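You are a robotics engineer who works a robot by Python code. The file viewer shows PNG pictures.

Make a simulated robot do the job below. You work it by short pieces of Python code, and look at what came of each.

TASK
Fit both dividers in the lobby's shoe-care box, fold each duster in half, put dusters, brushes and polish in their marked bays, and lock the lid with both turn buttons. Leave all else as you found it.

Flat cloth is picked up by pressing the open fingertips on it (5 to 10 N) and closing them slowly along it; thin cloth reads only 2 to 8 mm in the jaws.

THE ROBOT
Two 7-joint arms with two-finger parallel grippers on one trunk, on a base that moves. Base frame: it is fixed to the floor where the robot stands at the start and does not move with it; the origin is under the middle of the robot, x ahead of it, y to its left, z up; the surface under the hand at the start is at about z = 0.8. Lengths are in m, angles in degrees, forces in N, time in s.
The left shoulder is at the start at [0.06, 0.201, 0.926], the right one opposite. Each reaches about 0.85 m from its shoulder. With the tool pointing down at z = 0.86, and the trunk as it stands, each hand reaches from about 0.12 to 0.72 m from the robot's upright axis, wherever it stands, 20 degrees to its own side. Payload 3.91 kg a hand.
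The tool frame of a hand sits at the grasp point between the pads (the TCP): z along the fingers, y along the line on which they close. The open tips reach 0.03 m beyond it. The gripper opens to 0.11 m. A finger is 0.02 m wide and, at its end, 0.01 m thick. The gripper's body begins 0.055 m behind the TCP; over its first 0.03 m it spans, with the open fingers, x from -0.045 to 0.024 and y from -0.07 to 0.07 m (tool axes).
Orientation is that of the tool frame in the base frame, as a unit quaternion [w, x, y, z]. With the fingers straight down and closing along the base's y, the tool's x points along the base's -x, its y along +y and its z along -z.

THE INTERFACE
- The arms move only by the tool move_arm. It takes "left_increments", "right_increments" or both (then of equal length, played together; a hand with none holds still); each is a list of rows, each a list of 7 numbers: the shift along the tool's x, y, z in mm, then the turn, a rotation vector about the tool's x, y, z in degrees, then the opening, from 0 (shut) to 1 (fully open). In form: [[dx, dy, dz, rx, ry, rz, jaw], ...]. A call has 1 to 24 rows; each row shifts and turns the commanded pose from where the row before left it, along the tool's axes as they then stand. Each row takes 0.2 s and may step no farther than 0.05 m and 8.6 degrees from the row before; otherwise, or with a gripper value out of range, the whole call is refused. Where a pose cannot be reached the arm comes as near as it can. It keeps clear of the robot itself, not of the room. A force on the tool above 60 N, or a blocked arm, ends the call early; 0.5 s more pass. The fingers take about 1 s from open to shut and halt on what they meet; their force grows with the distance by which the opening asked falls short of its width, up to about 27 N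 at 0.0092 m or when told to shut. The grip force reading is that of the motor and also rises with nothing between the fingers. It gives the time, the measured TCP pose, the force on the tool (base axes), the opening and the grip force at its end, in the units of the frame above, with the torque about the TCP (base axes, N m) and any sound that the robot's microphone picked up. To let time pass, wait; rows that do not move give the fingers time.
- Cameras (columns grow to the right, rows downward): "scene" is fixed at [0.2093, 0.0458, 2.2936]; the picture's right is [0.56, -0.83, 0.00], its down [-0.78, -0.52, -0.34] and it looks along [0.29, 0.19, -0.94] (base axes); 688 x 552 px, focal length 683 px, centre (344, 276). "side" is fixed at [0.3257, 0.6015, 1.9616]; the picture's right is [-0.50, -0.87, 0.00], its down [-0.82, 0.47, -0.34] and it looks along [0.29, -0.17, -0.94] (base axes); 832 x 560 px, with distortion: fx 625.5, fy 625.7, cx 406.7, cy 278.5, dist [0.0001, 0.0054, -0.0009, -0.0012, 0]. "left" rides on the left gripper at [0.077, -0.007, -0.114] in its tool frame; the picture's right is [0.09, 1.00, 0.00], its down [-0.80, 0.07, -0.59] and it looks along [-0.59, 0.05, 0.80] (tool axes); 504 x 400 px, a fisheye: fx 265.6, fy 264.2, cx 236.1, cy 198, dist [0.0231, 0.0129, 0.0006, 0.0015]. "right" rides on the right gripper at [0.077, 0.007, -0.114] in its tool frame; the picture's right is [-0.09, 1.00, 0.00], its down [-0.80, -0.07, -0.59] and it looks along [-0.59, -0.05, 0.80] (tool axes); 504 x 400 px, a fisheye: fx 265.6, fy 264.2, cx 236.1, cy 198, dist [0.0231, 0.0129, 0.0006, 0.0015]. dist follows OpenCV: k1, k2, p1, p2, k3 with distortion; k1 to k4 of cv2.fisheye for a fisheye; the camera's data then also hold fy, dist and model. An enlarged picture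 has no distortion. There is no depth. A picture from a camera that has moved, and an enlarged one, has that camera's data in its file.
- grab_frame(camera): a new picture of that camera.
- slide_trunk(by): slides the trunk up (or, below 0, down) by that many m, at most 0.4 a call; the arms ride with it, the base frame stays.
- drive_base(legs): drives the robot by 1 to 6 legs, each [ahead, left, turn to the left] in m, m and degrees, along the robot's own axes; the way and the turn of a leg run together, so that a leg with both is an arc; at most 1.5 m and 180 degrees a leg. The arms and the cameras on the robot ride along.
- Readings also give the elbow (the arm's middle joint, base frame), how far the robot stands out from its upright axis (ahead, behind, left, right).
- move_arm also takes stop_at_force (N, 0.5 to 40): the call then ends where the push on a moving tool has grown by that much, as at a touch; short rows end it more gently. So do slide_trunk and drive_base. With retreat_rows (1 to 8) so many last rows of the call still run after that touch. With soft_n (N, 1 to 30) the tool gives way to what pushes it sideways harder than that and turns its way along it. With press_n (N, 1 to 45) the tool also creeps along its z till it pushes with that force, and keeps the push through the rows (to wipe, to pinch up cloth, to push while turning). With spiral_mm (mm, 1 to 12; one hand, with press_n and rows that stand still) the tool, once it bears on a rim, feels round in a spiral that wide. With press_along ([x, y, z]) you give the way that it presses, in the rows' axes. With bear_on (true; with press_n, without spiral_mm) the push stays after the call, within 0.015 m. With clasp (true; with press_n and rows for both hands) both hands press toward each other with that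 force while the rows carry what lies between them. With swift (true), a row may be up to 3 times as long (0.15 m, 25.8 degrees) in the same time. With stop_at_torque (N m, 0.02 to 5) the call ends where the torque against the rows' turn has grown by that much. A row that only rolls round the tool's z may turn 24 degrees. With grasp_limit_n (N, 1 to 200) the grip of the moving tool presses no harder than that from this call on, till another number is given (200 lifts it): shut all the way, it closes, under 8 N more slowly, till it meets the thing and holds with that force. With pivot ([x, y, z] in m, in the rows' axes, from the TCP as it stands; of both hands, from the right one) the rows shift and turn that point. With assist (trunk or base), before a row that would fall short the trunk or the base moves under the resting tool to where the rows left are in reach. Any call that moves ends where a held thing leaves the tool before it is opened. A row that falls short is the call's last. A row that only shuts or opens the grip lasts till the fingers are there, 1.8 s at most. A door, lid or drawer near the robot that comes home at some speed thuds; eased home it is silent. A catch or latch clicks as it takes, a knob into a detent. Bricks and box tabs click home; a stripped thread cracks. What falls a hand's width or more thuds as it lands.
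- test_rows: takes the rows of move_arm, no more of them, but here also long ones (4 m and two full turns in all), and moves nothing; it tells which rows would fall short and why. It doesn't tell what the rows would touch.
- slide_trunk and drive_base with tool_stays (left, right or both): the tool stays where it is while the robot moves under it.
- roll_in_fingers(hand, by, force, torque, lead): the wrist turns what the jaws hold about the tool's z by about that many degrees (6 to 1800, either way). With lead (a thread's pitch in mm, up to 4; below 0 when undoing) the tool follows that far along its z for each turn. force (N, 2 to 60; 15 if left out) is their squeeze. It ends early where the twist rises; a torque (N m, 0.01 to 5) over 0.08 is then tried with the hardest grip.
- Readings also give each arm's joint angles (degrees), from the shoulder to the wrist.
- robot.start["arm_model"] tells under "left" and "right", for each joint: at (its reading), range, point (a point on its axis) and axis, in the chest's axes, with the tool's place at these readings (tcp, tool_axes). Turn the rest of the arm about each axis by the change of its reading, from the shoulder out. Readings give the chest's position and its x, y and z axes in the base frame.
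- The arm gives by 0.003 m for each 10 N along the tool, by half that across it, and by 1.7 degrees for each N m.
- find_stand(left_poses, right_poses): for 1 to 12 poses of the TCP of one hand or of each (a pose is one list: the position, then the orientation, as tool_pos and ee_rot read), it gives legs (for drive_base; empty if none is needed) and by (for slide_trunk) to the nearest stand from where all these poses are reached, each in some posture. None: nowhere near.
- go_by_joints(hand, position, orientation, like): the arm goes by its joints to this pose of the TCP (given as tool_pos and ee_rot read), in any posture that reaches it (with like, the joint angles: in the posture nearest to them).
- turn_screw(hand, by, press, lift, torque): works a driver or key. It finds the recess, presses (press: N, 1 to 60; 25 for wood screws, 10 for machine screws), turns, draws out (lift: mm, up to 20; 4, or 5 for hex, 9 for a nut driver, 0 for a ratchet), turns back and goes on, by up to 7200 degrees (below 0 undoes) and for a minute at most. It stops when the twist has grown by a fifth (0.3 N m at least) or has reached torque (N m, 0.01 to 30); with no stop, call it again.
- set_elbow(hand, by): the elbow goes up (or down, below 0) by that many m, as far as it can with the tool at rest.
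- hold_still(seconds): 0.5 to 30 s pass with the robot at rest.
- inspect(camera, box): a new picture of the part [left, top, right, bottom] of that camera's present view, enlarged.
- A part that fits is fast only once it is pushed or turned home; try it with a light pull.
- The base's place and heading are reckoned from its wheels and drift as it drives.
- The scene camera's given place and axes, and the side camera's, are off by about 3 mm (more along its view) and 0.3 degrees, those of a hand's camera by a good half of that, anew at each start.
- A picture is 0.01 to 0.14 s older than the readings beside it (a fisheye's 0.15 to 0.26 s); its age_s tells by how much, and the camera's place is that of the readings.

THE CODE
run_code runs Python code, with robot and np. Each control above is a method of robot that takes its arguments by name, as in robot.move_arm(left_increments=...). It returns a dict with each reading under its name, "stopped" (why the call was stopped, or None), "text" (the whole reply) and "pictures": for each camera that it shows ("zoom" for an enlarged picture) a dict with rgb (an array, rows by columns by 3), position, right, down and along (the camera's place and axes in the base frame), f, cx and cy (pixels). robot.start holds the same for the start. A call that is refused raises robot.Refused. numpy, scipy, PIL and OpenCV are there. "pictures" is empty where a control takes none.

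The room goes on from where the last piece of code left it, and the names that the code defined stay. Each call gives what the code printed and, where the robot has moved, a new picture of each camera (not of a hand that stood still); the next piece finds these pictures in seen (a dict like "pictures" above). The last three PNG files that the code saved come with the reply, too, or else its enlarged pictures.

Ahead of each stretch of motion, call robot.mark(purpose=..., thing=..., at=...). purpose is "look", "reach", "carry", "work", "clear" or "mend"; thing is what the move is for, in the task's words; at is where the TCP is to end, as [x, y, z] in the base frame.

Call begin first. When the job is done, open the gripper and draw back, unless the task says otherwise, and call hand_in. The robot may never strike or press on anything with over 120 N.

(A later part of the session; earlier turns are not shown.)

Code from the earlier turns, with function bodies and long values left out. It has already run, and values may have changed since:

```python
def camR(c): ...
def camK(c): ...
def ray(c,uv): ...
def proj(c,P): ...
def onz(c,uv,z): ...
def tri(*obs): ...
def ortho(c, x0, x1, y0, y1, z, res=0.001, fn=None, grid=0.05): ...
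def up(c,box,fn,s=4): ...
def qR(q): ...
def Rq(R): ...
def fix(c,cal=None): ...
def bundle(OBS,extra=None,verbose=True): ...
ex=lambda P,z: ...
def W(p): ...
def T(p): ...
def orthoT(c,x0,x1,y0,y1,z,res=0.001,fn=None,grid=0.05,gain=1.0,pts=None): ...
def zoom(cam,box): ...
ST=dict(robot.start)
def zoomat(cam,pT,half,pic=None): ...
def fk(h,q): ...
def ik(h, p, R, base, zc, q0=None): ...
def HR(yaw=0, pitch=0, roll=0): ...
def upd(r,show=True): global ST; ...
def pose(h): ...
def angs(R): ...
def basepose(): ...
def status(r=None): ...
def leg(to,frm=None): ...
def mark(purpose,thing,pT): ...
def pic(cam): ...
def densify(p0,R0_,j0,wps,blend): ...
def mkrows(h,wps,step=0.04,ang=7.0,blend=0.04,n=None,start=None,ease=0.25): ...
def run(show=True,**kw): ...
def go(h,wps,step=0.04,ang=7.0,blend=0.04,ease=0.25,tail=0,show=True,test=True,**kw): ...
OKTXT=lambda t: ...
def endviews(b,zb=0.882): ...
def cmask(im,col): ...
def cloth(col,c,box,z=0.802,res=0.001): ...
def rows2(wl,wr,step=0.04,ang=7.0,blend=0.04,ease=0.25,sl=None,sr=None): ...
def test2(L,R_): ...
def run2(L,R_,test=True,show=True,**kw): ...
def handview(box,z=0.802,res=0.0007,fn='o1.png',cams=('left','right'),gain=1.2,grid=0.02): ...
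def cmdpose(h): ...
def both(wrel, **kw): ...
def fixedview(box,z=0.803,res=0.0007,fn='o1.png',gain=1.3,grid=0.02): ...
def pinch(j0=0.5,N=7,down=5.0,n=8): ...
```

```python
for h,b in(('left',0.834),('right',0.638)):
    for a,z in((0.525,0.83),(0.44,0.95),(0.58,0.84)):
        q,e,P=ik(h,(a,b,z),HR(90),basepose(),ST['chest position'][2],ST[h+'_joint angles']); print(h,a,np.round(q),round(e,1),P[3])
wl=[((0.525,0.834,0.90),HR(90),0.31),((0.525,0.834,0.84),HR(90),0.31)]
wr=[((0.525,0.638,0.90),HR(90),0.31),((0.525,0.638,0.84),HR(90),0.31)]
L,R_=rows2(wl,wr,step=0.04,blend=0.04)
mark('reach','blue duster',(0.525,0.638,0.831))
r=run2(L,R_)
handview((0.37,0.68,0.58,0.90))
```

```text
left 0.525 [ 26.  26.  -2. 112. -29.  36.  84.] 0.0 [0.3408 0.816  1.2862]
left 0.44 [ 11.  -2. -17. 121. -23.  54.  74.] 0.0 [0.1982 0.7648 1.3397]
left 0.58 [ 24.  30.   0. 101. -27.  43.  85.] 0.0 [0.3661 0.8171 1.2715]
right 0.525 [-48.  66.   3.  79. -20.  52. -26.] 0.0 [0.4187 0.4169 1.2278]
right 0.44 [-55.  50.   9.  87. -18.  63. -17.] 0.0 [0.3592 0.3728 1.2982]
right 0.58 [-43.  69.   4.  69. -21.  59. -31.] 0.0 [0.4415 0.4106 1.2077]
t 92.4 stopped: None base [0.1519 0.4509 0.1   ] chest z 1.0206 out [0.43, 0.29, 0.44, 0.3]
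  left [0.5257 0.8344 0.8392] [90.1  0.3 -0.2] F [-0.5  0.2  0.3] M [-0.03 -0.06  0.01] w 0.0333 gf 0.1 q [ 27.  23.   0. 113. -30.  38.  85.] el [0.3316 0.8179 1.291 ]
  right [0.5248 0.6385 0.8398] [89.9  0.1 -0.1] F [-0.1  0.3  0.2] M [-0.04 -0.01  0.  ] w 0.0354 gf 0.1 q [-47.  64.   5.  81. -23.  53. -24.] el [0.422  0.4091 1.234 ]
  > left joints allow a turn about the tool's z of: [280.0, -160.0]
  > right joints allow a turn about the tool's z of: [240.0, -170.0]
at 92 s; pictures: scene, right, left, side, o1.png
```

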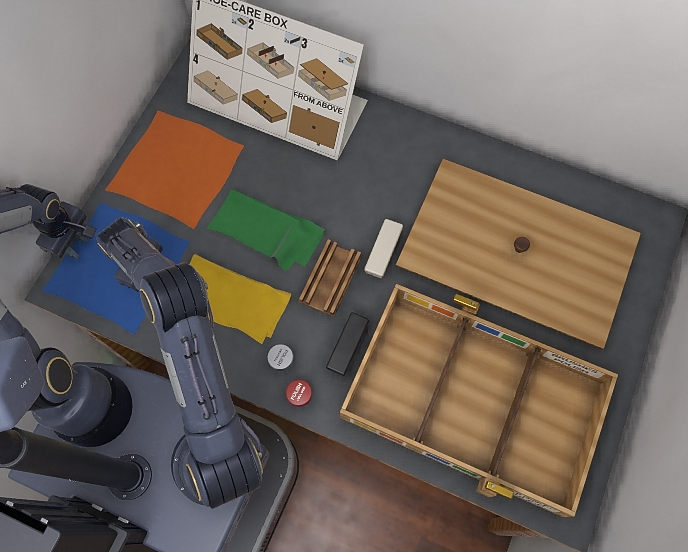

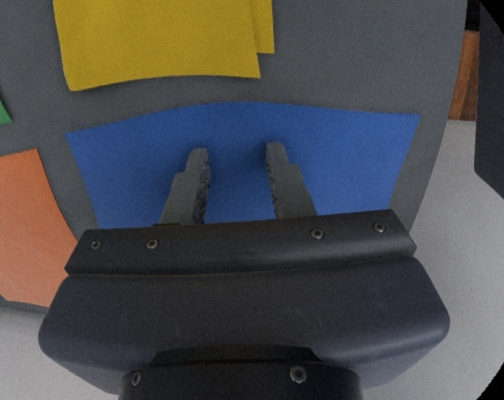

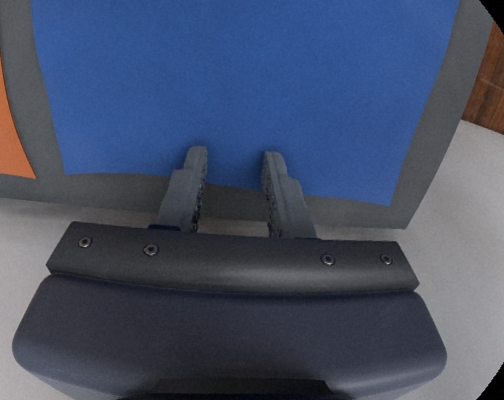

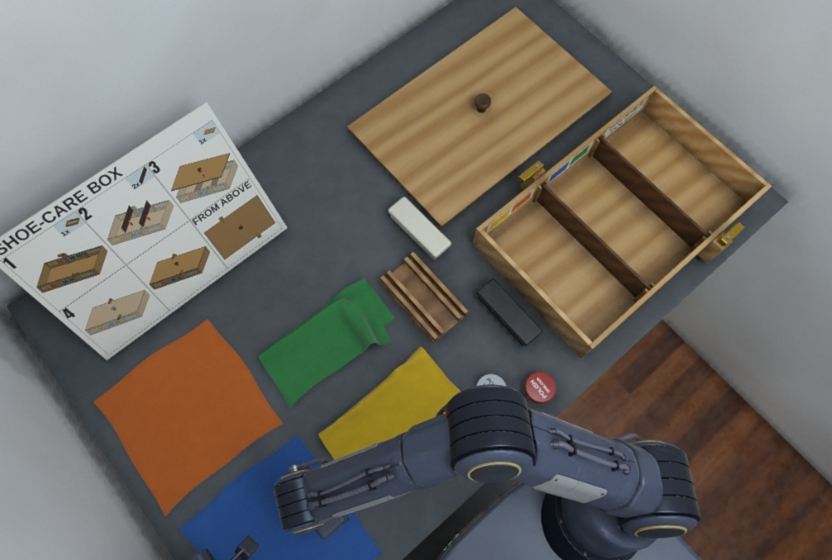

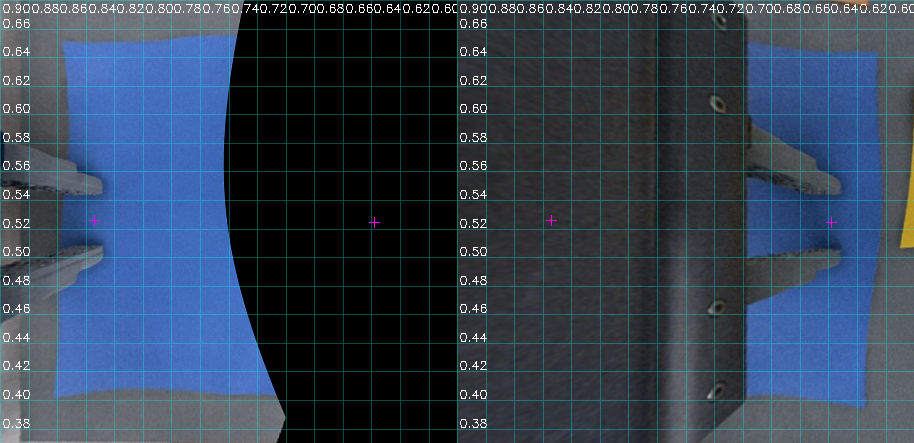

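```python
mark('work','blue duster',(0.525,0.638,0.831))
r=pinch(0.31,7,5.0,6)
handview((0.37,0.68,0.58,0.90))
```

```text
t 98.2 stopped: None base [0.1519 0.4509 0.1   ] chest z 1.0207 out [0.43, 0.29, 0.44, 0.3]
  left [0.5275 0.8343 0.8317] [89.8  0.2 -0.1] F [ 0.6 -0.7  8.4] M [-0.01 -0.09  0.01] w 0.0024 gf 26.8 q [ 27.  25.  -0. 113. -30.  36.  86.] el [0.338  0.8198 1.287 ]
  right [0.5246 0.6394 0.8315] [90.1 -0.2 -0.1] F [-2.1  2.3  5.3] M [-0.04  0.02 -0.02] w 0.0021 gf 26.7 q [-46.  66.   5.  80. -23.  52. -24.] el [0.4256 0.4125 1.229 ]
  > left joints allow a turn about the tool's z of: [290.0, -160.0]
  > right joints allow a turn about the tool's z of: [240.0, -170.0]
at 98 s; pictures: scene, right, left, side, o1.png
```

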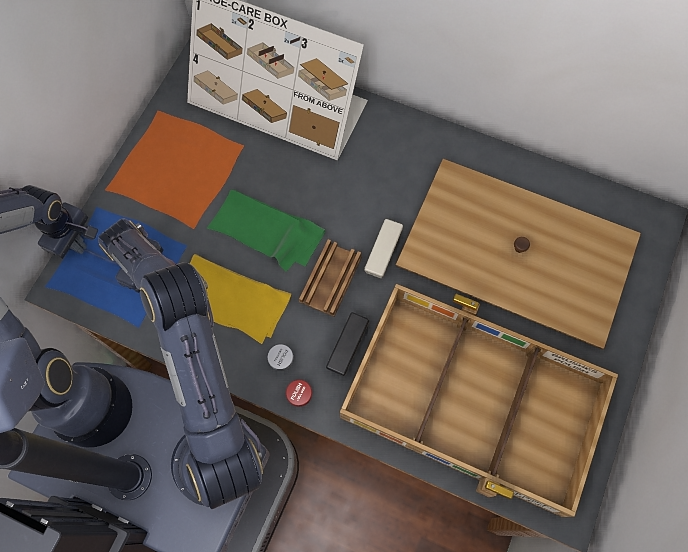

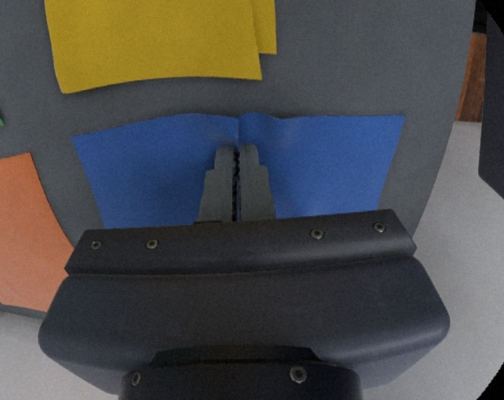

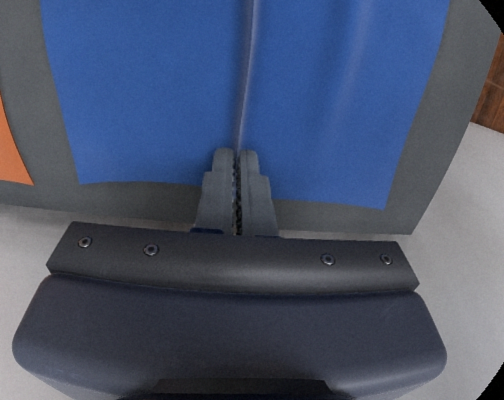

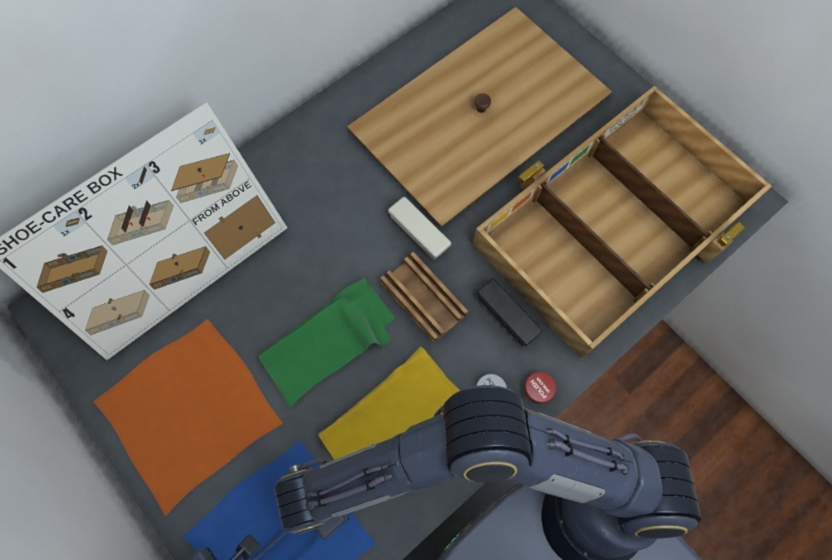

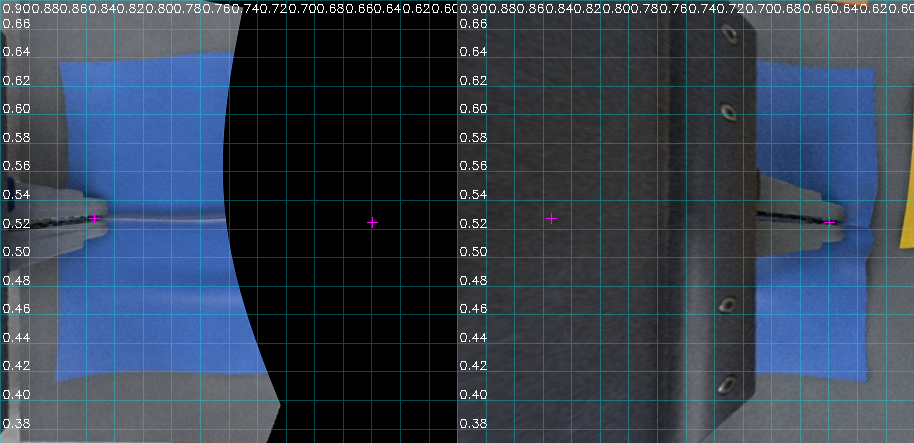

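```python
mark('work','blue duster',(0.455,0.637,0.955))
r=both([((0,-0.001,0.075),HR(90)),((-0.07,-0.003,0.123),HR(90))],step=0.018,blend=0.05,tail=1)
zoom('right',[180,60,330,210]); zoom('left',[160,0,330,200]); 
```

```text
t 101.1 stopped: None base [0.1519 0.4509 0.1   ] chest z 1.0206 out [0.36, 0.29, 0.43, 0.3]
  left [0.4569 0.8318 0.9557] [89.9 -0.  -0.2] F [ 0.  -0.5  0. ] M [-0.01  0.01  0.  ] w 0.0024 gf 27.1 q [ 27.  -1.   1. 119. -22.  55.  75.] el [0.2074 0.7663 1.339 ]
  right [0.4548 0.6363 0.9532] [90.1 -0.2 -0.3] F [0.1 0.9 0.1] M [-0.04  0.01  0.  ] w 0.0021 gf 26.8 q [-53.  50.   9.  86. -19.  64. -18.] el [0.3671 0.3703 1.297 ]
  > left joints allow a turn about the tool's z of: [240.0, -90.0]
  > right joints allow a turn about the tool's z of: [220.0, -180.0]
at 101 s; pictures: scene, right, left, side, 163_zoom.png, 164_zoom.png
```

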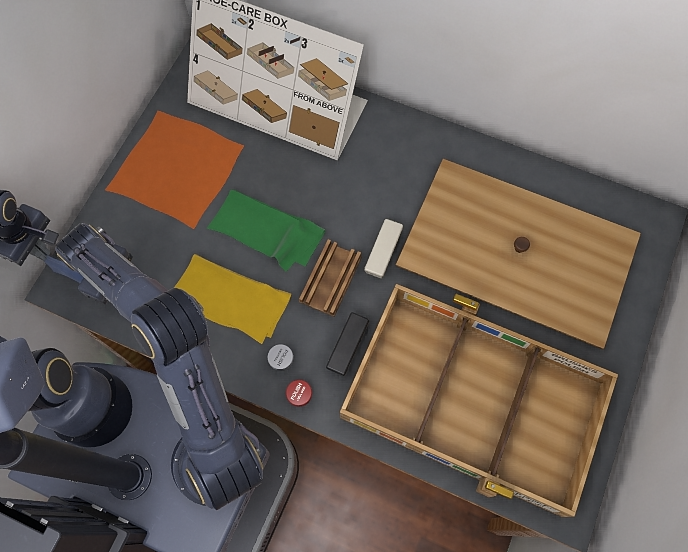

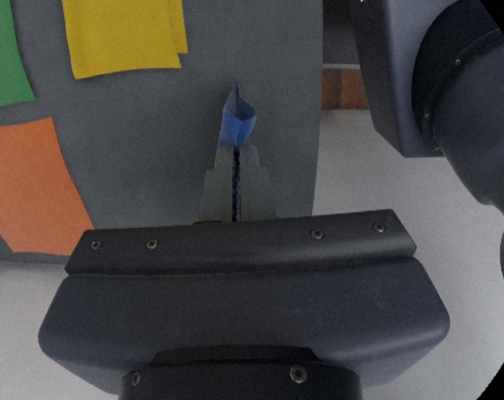

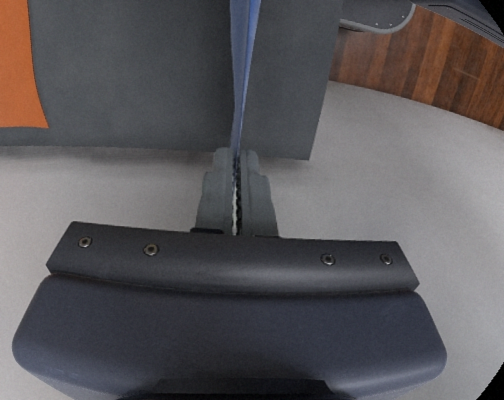

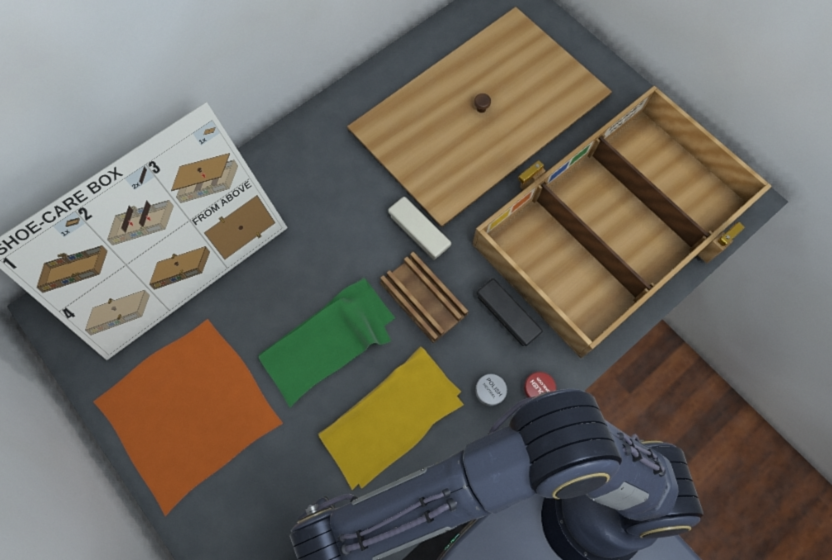

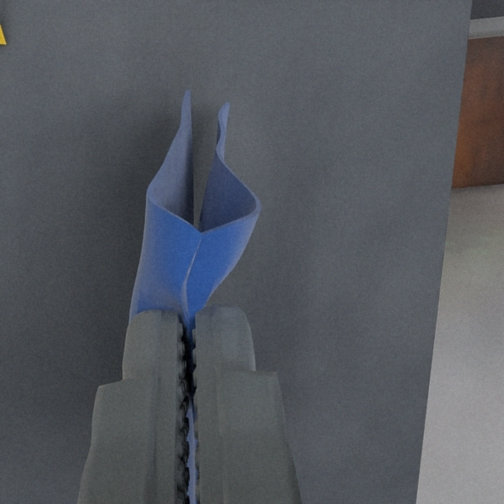

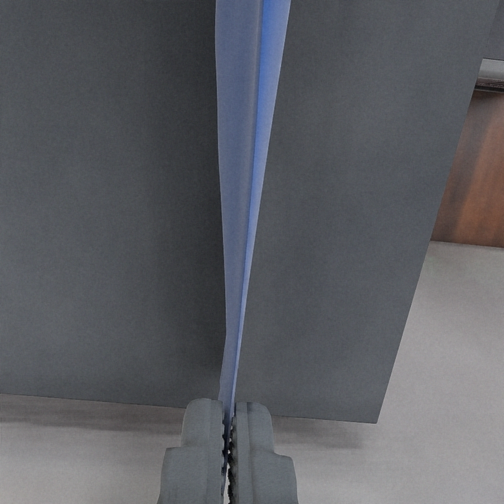

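```python
mark('work','blue duster',(0.597,0.635,0.841))
r=both([((0.003,0,-0.012),HR(90)),((0.028,-0.001,-0.029),HR(90,-4)),((0.142,-0.002,-0.113),HR(90,-22))],step=0.018,blend=0.02)
mark('clear','blue duster',(0.68,0.635,0.90))
r=run(left_increments=[[0,0,0,0,0,0,0.17]],right_increments=[[0,0,0,0,0,0,0.17]],show=False)
r=both([((0.038,0,0.001),HR(90,-20),0.17),((0.085,0,0.06),HR(90,0),0.31)],step=0.02,blend=0.02)
```

```text
t 104.9 stopped: None base [0.1519 0.4509 0.1   ] chest z 1.0208 out [0.58, 0.29, 0.43, 0.3]
  left [0.5987 0.8298 0.8419] [ 90.2 -21.9  -0.2] F [-0.3 -0.6  0.1] M [-0.03 -0.07  0.01] w 0.0024 gf 26.7 q [ 20.  43.   2.  82. -27.  74.  87.] el [0.4274 0.8137 1.227 ]
  right [0.5978 0.6339 0.8415] [ 89.8 -21.8   0.1] F [0.  0.7 0.9] M [ 0.02 -0.05 -0.01] w 0.0021 gf 27.6 q [-34.  79.  12.  47. -13.  84. -42.] el [0.4909 0.4027 1.143 ]
  > left joints allow a turn about the tool's z of: [280.0, -130.0]
  > right joints allow a turn about the tool's z of: [230.0, -140.0]
t 107.9 stopped: None base [0.1519 0.4509 0.1   ] chest z 1.0208 out [0.59, 0.29, 0.42, 0.3]
  left [0.6837 0.8308 0.9018] [89.8 -0.2 -0.1] F [-0.4 -0.2 -0.1] M [ 0.02 -0.06  0.  ] w 0.0333 gf 0.1 q [ 19.  37.   5.  77. -25.  63.  85.] el [0.4051 0.8086 1.252 ]
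  right [0.6832 0.6337 0.9014] [89.9 -0.1  0.2] F [-0.2  0.2 -0.4] M [-0.04 -0.01 -0.01] w 0.033 gf 0.0 q [-38.  75.   6.  41. -21.  78. -43.] el [0.4726 0.4081 1.171 ]
  > left joints allow a turn about the tool's z of: [280.0, -130.0]
  > right joints allow a turn about the tool's z of: [230.0, -140.0]
at 108 s; pictures: scene, right, left, side
```

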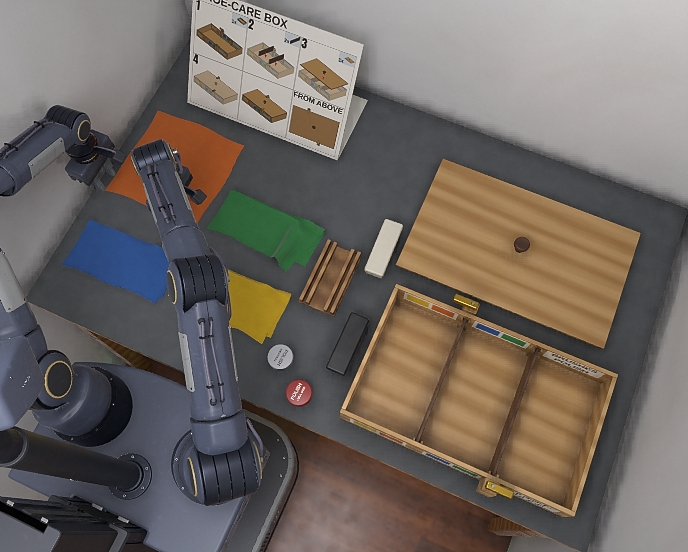

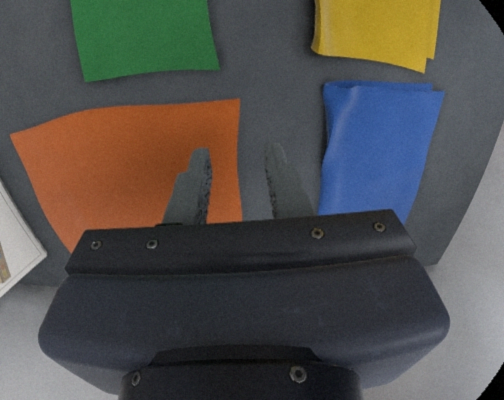

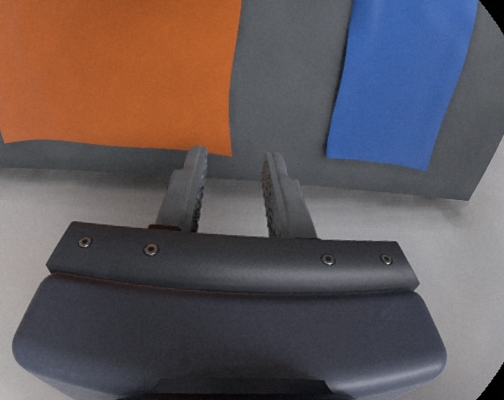

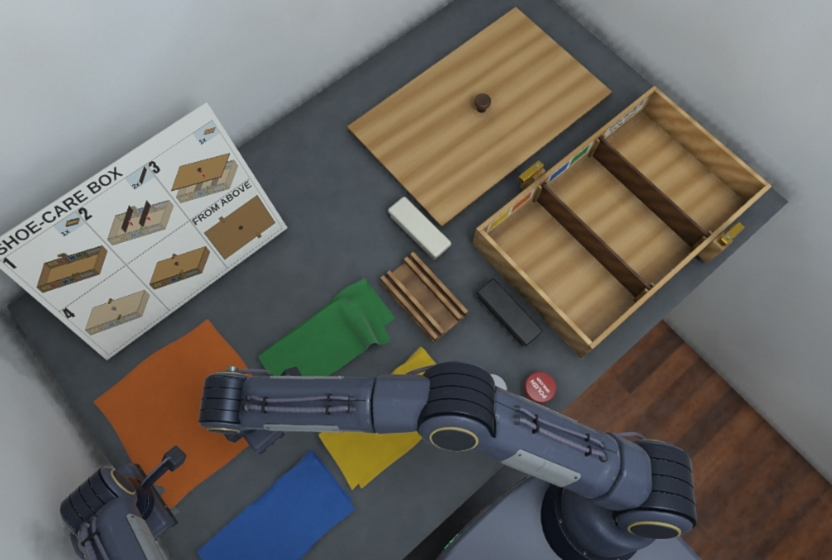

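```python
mark('reach','orange duster',(0.811,0.832,0.831))
r=upd(robot.set_elbow(hand='left',by=0.04))
for base in [(0.153,0.555,8),(0.153,0.56,9)]:
  for h,b in(('left',0.832),('right',0.642)):
    q0=ST[h+'_joint angles']
    for a,z in((0.684,0.90),(0.811,0.83),(0.81,0.955),(0.66,0.84)):
        q0,e,P=ik(h,(a,b,z),HR(90),base,ST['chest position'][2],q0); print(base,h,a,np.round(q0),round(e,1),P[3])
```

```text
t 109.0 stopped: None base [0.1519 0.4509 0.1   ] chest z 1.021 out [0.59, 0.29, 0.42, 0.3]
  left [0.6841 0.8297 0.9019] [89.7 -0.2 -0.1] F [-0.3 -0.1  0. ] M [ 0.01 -0.05  0.  ] w 0.0333 gf 0.0 q [  3.  38. -21.  77.  -7.  60.  74.] el [0.4227 0.7546 1.266 ]
  right [0.6827 0.6343 0.9015] [89.9  0.2  0.5] F [-0.3  0.4 -0.2] M [-0.07 -0.03 -0.01] w 0.033 gf 0.0 q [-38.  75.   6.  42. -21.  77. -43.] el [0.4716 0.4083 1.173 ]
  > left hand out of reach, approached as far as the arm can: row 1
(0.153, 0.555, 8) left 0.684 [-14.  46. -18.  76.  -8.  60.  87.] 0.0 [0.4144 0.8184 1.2615]
(0.153, 0.555, 8) left 0.811 [ -5.  77. -15.  27.  -5.  77.  85.] 0.0 [0.5081 0.8047 1.1046]
(0.153, 0.555, 8) left 0.81 [ -7.  73. -16.  13.  -5.  96.  84.] 0.0 [0.501  0.8008 1.13  ]
(0.153, 0.555, 8) left 0.66 [-12.  49. -18.  84.  -8.  49.  87.] 0.0 [0.425  0.8217 1.25  ]
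(0.153, 0.555, 8) right 0.684 [-25.  56.   2.  70. -22.  65. -45.] 0.0 [0.4851 0.4423 1.239 ]
(0.153, 0.555, 8) right 0.811 [-17.  84.   2.  24. -22.  80. -59.] 0.0 [0.5464 0.4861 1.09  ]
(0.153, 0.555, 8) right 0.81 [-21.  83.   3.   4. -22. 100. -63.] 0.4 [0.5356 0.503  1.1036]
(0.153, 0.555, 8) right 0.66 [-25.  59.   1.  78. -23.  54. -41.] 0.0 [0.492  0.4521 1.227 ]
(0.153, 0.56, 9) left 0.684 [-15.  47. -18.  75.  -8.  60.  88.] 0.0 [0.4133 0.8212 1.2598]
(0.153, 0.56, 9) left 0.811 [ -6.  78. -15.  25.  -5.  78.  85.] 0.0 [0.5065 0.8069 1.0981]
(0.153, 0.56, 9) left 0.81 [ -8.  76. -15.   8.  -5.  98.  84.] 0.0 [0.5028 0.8024 1.1144]
(0.153, 0.56, 9) left 0.66 [-14.  50. -18.  83.  -8.  49.  88.] 0.0 [0.4236 0.8244 1.2485]
(0.153, 0.56, 9) right 0.684 [-24.  55.   1.  72. -22.  64. -45.] 0.0 [0.4861 0.4443 1.2432]
(0.153, 0.56, 9) right 0.811 [-16.  81.   2.  28. -21.  78. -59.] 0.0 [0.5496 0.4853 1.102 ]
(0.153, 0.56, 9) right 0.81 [-20.  77.   2.  15. -21.  95. -62.] 0.0 [0.5369 0.4939 1.1312]
(0.153, 0.56, 9) right 0.66 [-24.  58.  -0.  80. -23.  53. -42.] 0.0 [0.4926 0.456  1.2314]
at 109 s; pictures: scene, side
```

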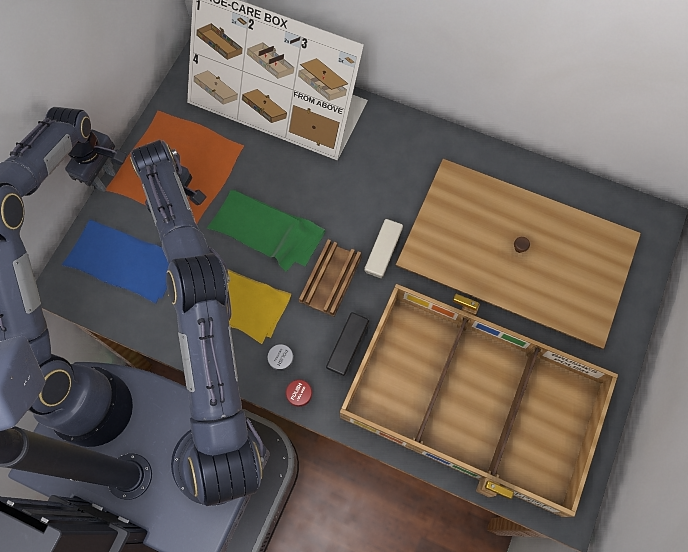

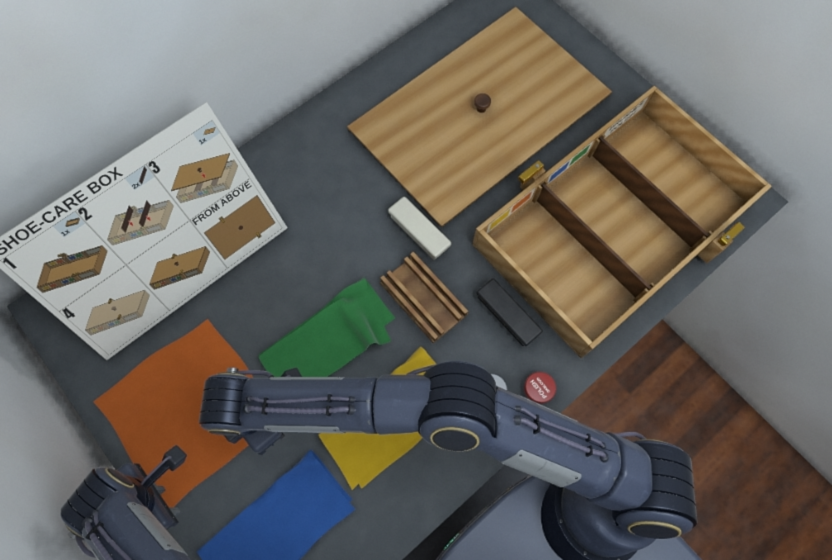

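```python
mark('reach','orange duster',(0.811,0.642,0.831))
r=upd(robot.drive_base(legs=[leg((0.153,0.557,8.5))],tool_stays='both'))
wl=[((0.811,0.830,0.89),HR(90),0.33),((0.811,0.830,0.84),HR(90),0.33)]
wr=[((0.811,0.640,0.89),HR(90),0.33),((0.811,0.640,0.84),HR(90),0.33)]
L,R_=rows2(wl,wr,step=0.03,blend=0.04); print(test2(L,R_))
handview((0.44,0.96,0.58,0.92),res=0.001)
```

```text
t 114.0 stopped: stopped in leg 1: the robot was blocked (the scanner: something stands in the base's way); the commanded pose is now the measured one base [0.1558 0.5395 6.8   ] chest z 1.021 out [0.62, 0.29, 0.29, 0.29]
  left [0.6844 0.8277 0.902 ] [89.8 -0.3 -0.2] F [-0.3  0.2  0.2] M [-0.02 -0.05  0.01] w 0.0333 gf 0.0 q [-13.  44. -19.  78.  -8.  60.  86.] el [0.4143 0.809  1.267 ]
  right [0.6828 0.6311 0.9016] [89.9 -0.1  0.2] F [-0.1  0.4  0.2] M [-0.07 -0.01 -0.01] w 0.033 gf 0.1 q [-26.  56.   3.  70. -22.  65. -44.] el [0.484  0.4263 1.24  ]
  > the trunk leant on something, up to 9 N
  > stops so far: 1
  > stopped in leg 1: the robot was blocked (the scanner: something stands in the base's way); the commanded pose is now the measured one
every row is in reach
at 114 s; pictures: scene, right, side, o1.png
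```

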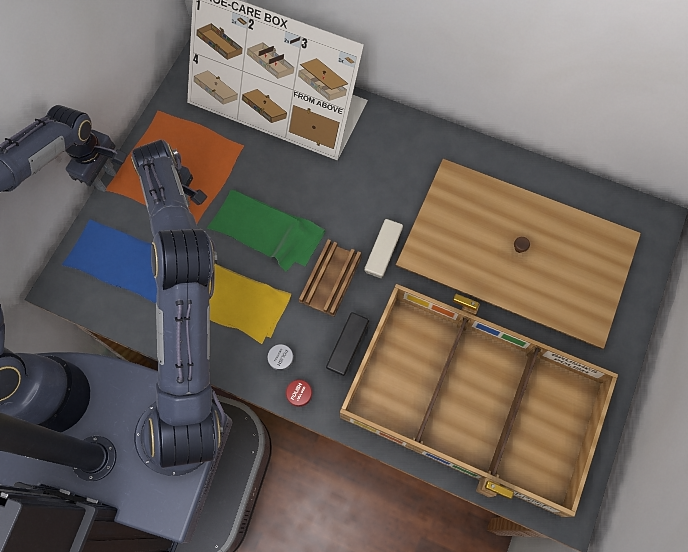

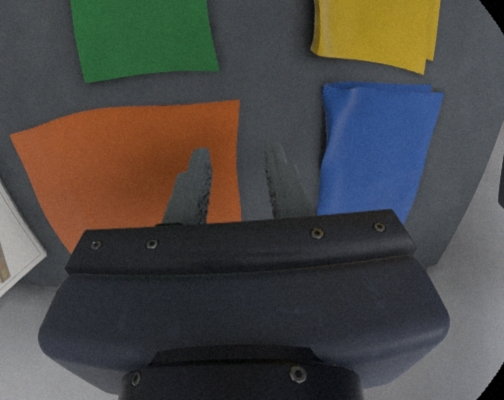

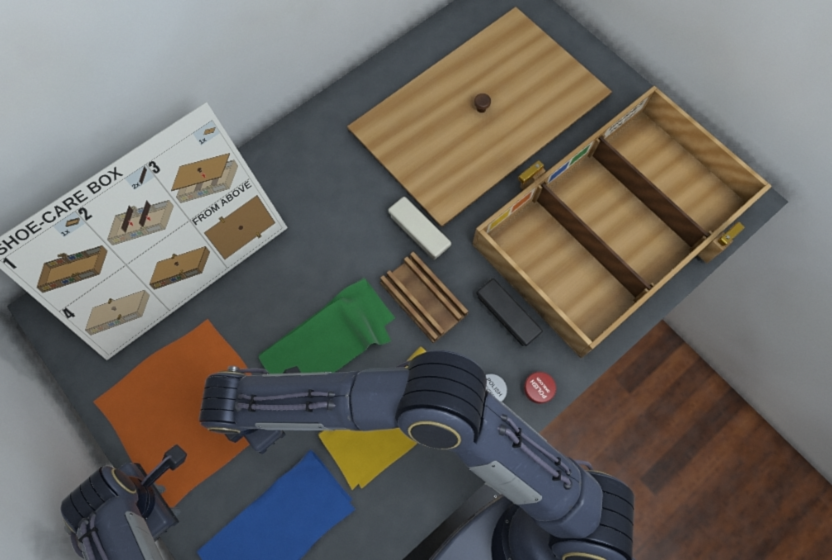

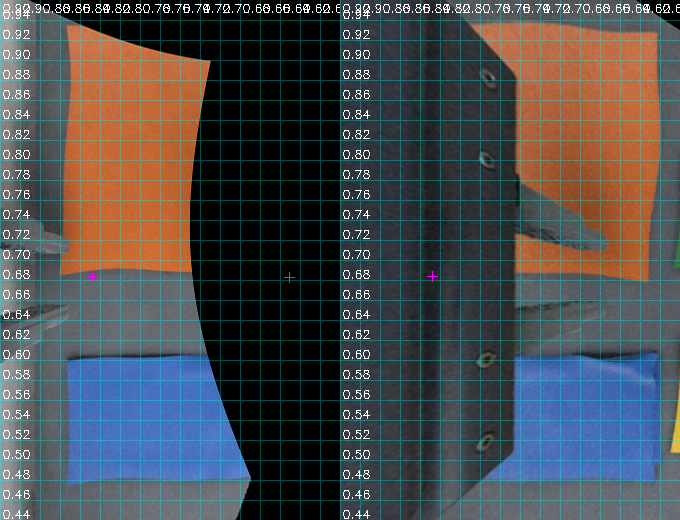

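```python
zoom('side',[420,440,600,560]); zoom('scene',[40,310,290,470]); zoom('right',[380,0,504,260]);
```

```text
at 114 s; pictures: 179_zoom.png, 180_zoom.png, 181_zoom.png
```

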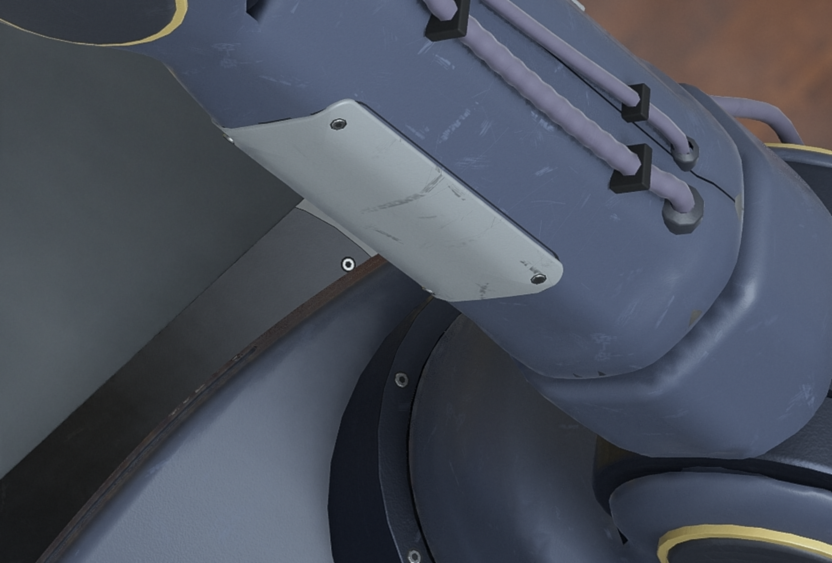

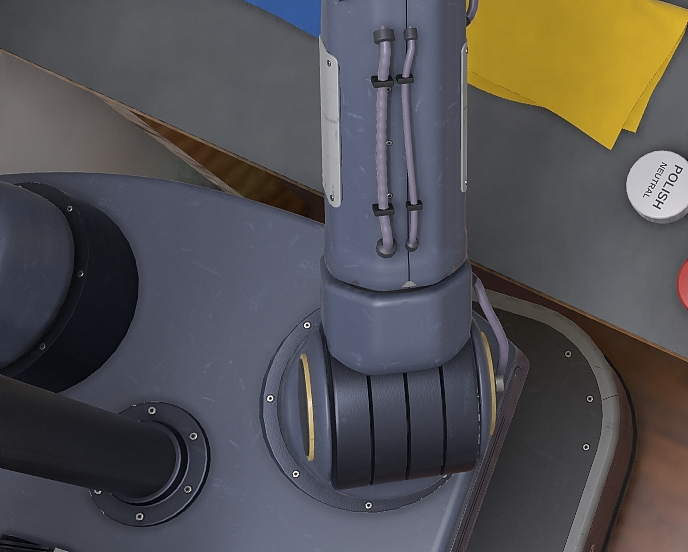

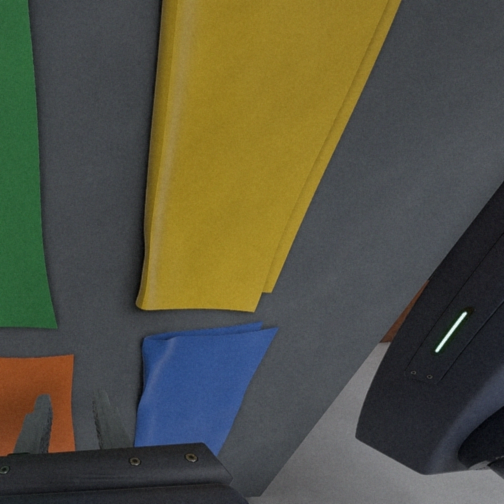

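```python
wl=[((0.811,0.829,0.89),HR(90),0.33),((0.811,0.829,0.84),HR(90),0.33)]
wr=[((0.811,0.638,0.89),HR(90),0.33),((0.811,0.638,0.84),HR(90),0.33)]
L,R_=rows2(wl,wr,step=0.03,blend=0.04)
mark('reach','orange duster',(0.811,0.638,0.831))
r=run2(L,R_)
handview((0.66,0.96,0.58,0.90))
```

```text
t 116.0 stopped: None base [0.1557 0.5396 6.8   ] chest z 1.0211 out [0.74, 0.29, 0.29, 0.29]
  left [0.8116 0.8281 0.8392] [89.9 -0.1 -0.1] F [-0.5  0.1  0.1] M [-0.01 -0.06  0.01] w 0.0363 gf 0.0 q [ -5.  73. -16.  32.  -4.  76.  84.] el [0.5095 0.7957 1.123 ]
  right [0.8114 0.6376 0.8391] [89.9 -0.2  0.1] F [-0.1  0.2 -0.1] M [-0.03 -0.01  0.  ] w 0.036 gf 0.1 q [-19.  85.   3.  20. -22.  83. -59.] el [0.5443 0.4784 1.085 ]
  > left joints allow a turn about the tool's z of: [260.0, -90.0]
  > right joints allow a turn about the tool's z of: [230.0, -110.0]
  > the trunk leant on something, up to 11 N
  > stops so far: 1
at 116 s; pictures: scene, right, left, side, o1.png
```

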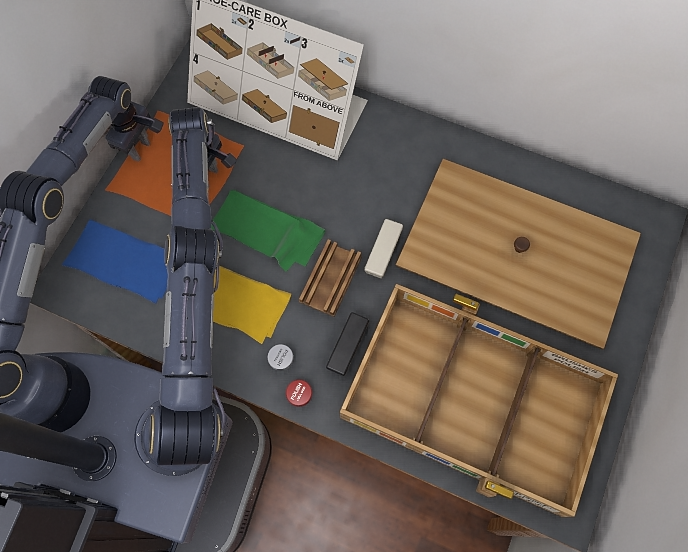

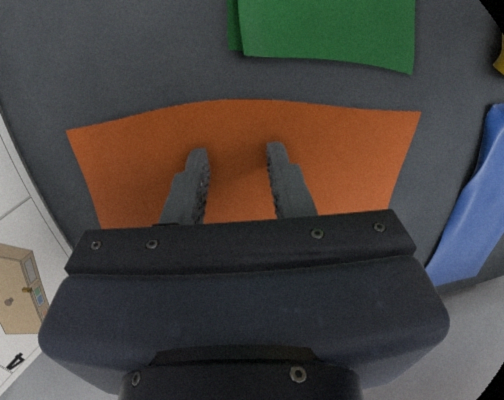

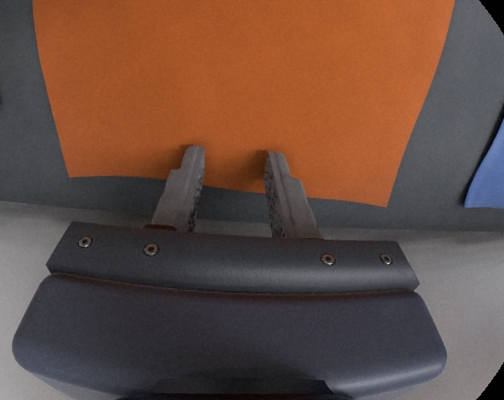

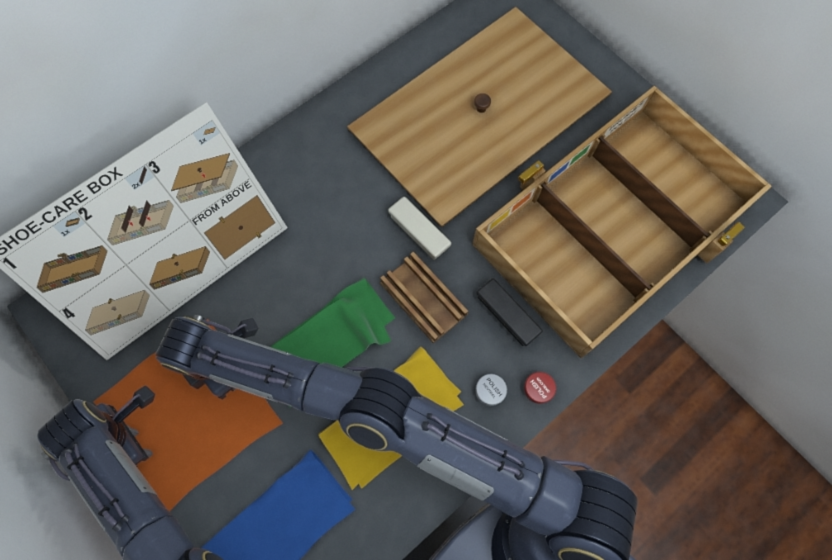

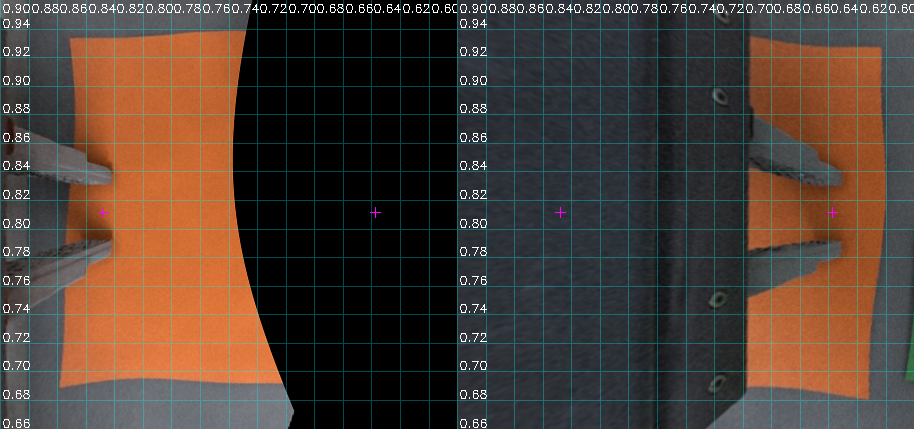

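```python
mark('mend','trunk off the table edge',pose('right')[0])
r=upd(robot.drive_base(legs=[leg((0.150,0.550,5.8))],tool_stays='both'))
```

```text
t 117.0 stopped: None base [0.1499 0.5489 5.8   ] chest z 1.021 out [0.75, 0.29, 0.29, 0.29]
  left [0.8116 0.8288 0.8401] [89.9  0.2 -0. ] F [-0.3  0.2  0. ] M [-0.03 -0.05  0.01] w 0.0363 gf 0.0 q [ -5.  72. -17.  32.  -4.  75.  85.] el [0.5063 0.8004 1.125 ]
  right [0.8119 0.6382 0.8399] [89.9  0.   0.3] F [-0.4  0.2 -0.1] M [-0.03 -0.04 -0.02] w 0.036 gf 0.0 q [-19.  87.   3.  16. -22.  84. -61.] el [0.5365 0.4859 1.077 ]
  > the trunk leant on something, up to 10 N
  > stops so far: 1
at 117 s; pictures: scene, side
```

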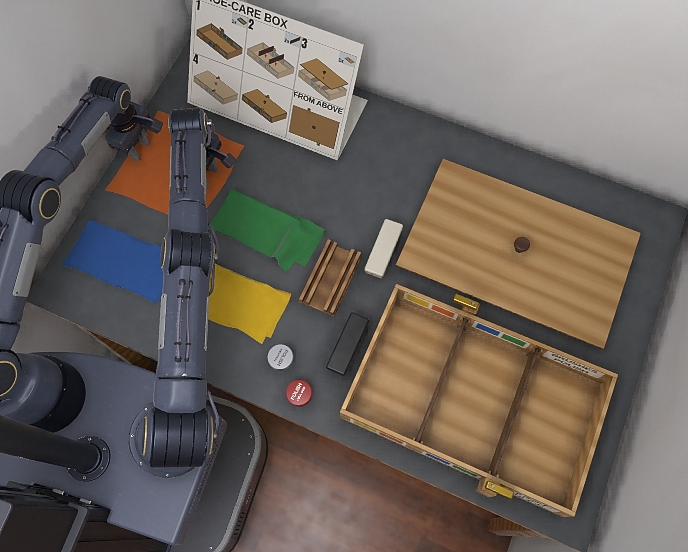

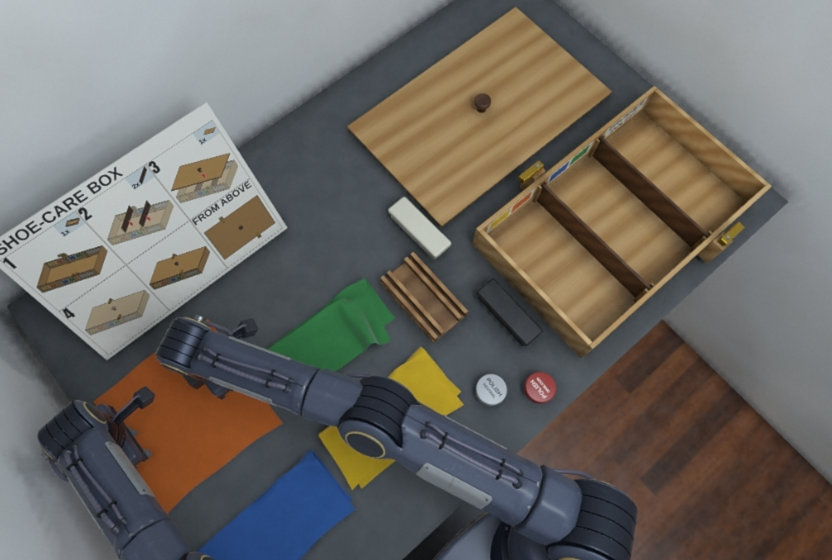

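```python
r=upd(robot.hold_still(seconds=0.5))
if 'leant' not in r['text']:
    mark('work','orange duster',(0.811,0.638,0.831))
    r=pinch(0.33,7,5.0,6)
    handview((0.66,0.96,0.58,0.90))
```

```text
t 117.5 stopped: None base [0.1499 0.5489 5.8   ] chest z 1.021 out [0.74, 0.29, 0.29, 0.29]
  left [0.8114 0.829  0.8402] [89.9  0.2 -0. ] F [-0.4  0.1  0.1] M [-0.02 -0.06  0.  ] w 0.0363 gf 0.0 q [ -5.  72. -17.  33.  -4.  75.  84.] el [0.5063 0.8004 1.126 ]
  right [0.8117 0.6384 0.8401] [89.9  0.   0.2] F [-0.5  0.2  0. ] M [-0.03 -0.06 -0.02] w 0.036 gf 0.1 q [-19.  87.   3.  16. -22.  84. -61.] el [0.5365 0.4859 1.077 ]
  > stops so far: 1
t 126.5 stopped: None base [0.1499 0.5489 5.8   ] chest z 1.0211 out [0.75, 0.29, 0.29, 0.29]
  left [0.8116 0.8285 0.8316] [89.8  0.2 -0. ] F [-2.1 -0.   7.7] M [0.04 0.04 0.02] w 0.0024 gf 8.4 q [ -4.  74. -17.  32.  -4.  75.  84.] el [0.5092 0.7998 1.119 ]
  right [0.8108 0.6385 0.8313] [89.8  0.1  0.2] F [-0.4  0.4  6.7] M [-0.06  0.02  0.  ] w 0.0072 gf 3.6 q [-19.  88.   3.  16. -22.  83. -61.] el [0.5367 0.4869 1.072 ]
  > left joints allow a turn about the tool's z of: [260.0, -90.0]
  > right joints allow a turn about the tool's z of: [230.0, -110.0]
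  > stops so far: 1
at 127 s; pictures: scene, right, left, side, o1.png
```

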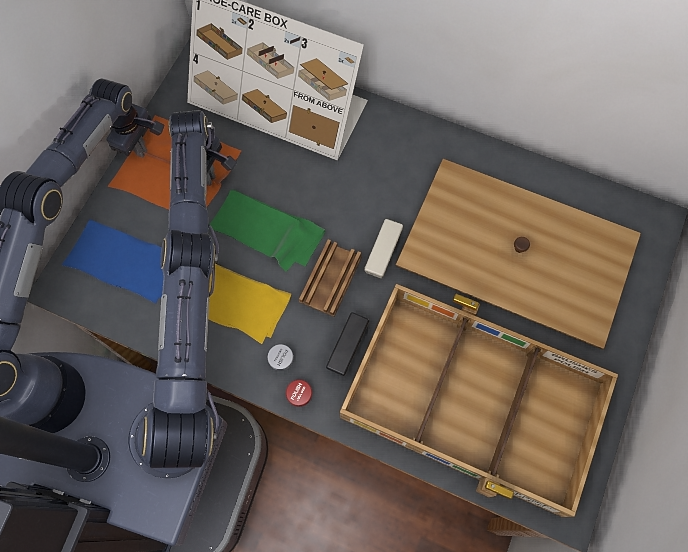

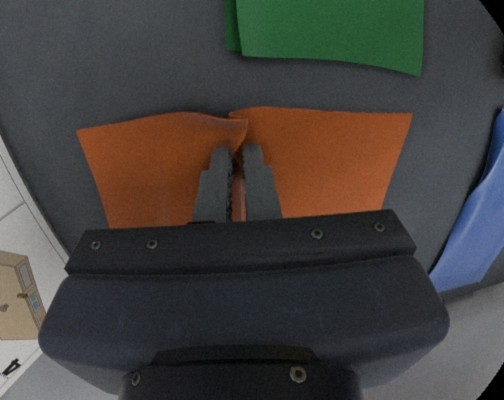

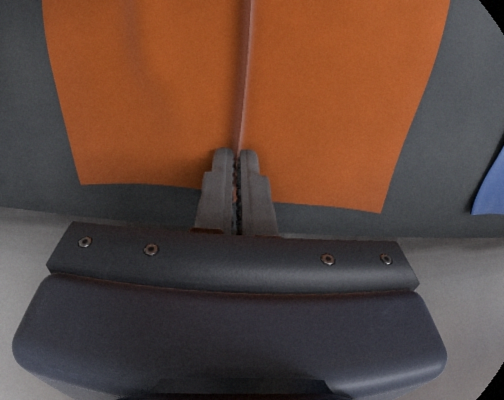

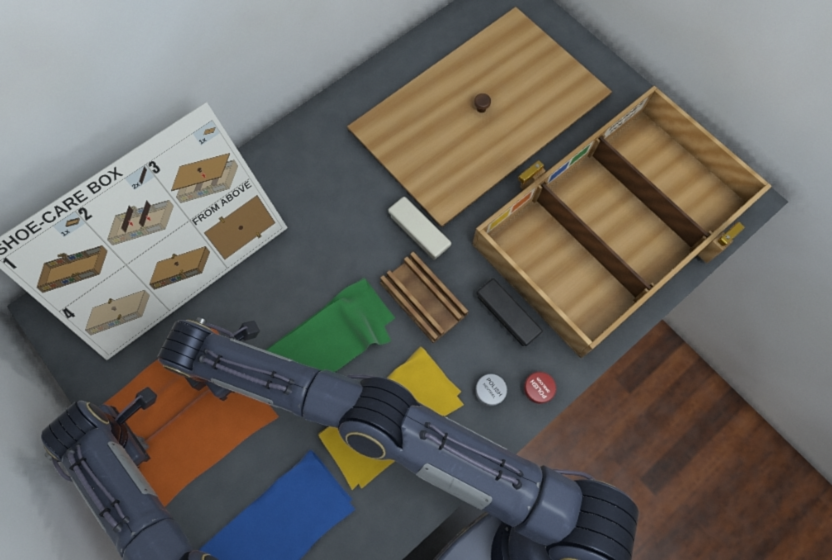

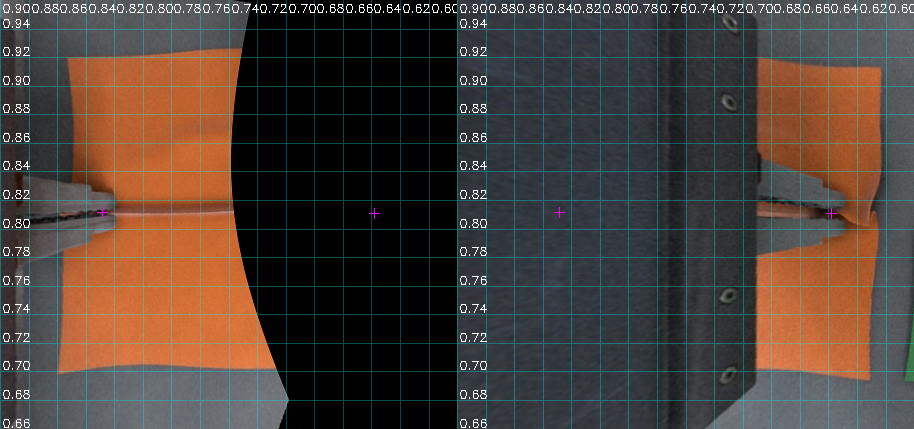

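```python
mark('work','orange duster',(0.80,0.638,0.952))
r=both([((-0.002,0,0.06),HR(90)),((-0.011,0,0.121),HR(90))],step=0.018,blend=0.05,tail=1)
zoom('right',[180,60,330,210]); zoom('left',[160,0,330,200]); 
```

```text
t 129.5 stopped: None base [0.1499 0.5489 5.8   ] chest z 1.021 out [0.73, 0.29, 0.29, 0.29]
  left [0.799  0.8291 0.9515] [89.8  0.1 -0.1] F [-0.2 -0.6  0.2] M [-0.02 -0.04  0.  ] w 0.0024 gf 8.0 q [ -8.  64. -17.  31.  -5.  86.  84.] el [0.4847 0.7992 1.177 ]
  right [0.8011 0.6387 0.9511] [89.9 -0.1  0.1] F [0.  0.6 0.3] M [ 0.    0.02 -0.01] w 0.0021 gf 22.7 q [-23.  82.   3.   8. -21.  98. -62.] el [0.5246 0.4931 1.112 ]
  > left joints allow a turn about the tool's z of: [260.0, -90.0]
  > right joints allow a turn about the tool's z of: [230.0, -110.0]
  > stops so far: 1
at 130 s; pictures: scene, right, left, side, 196_zoom.png, 197_zoom.png
```

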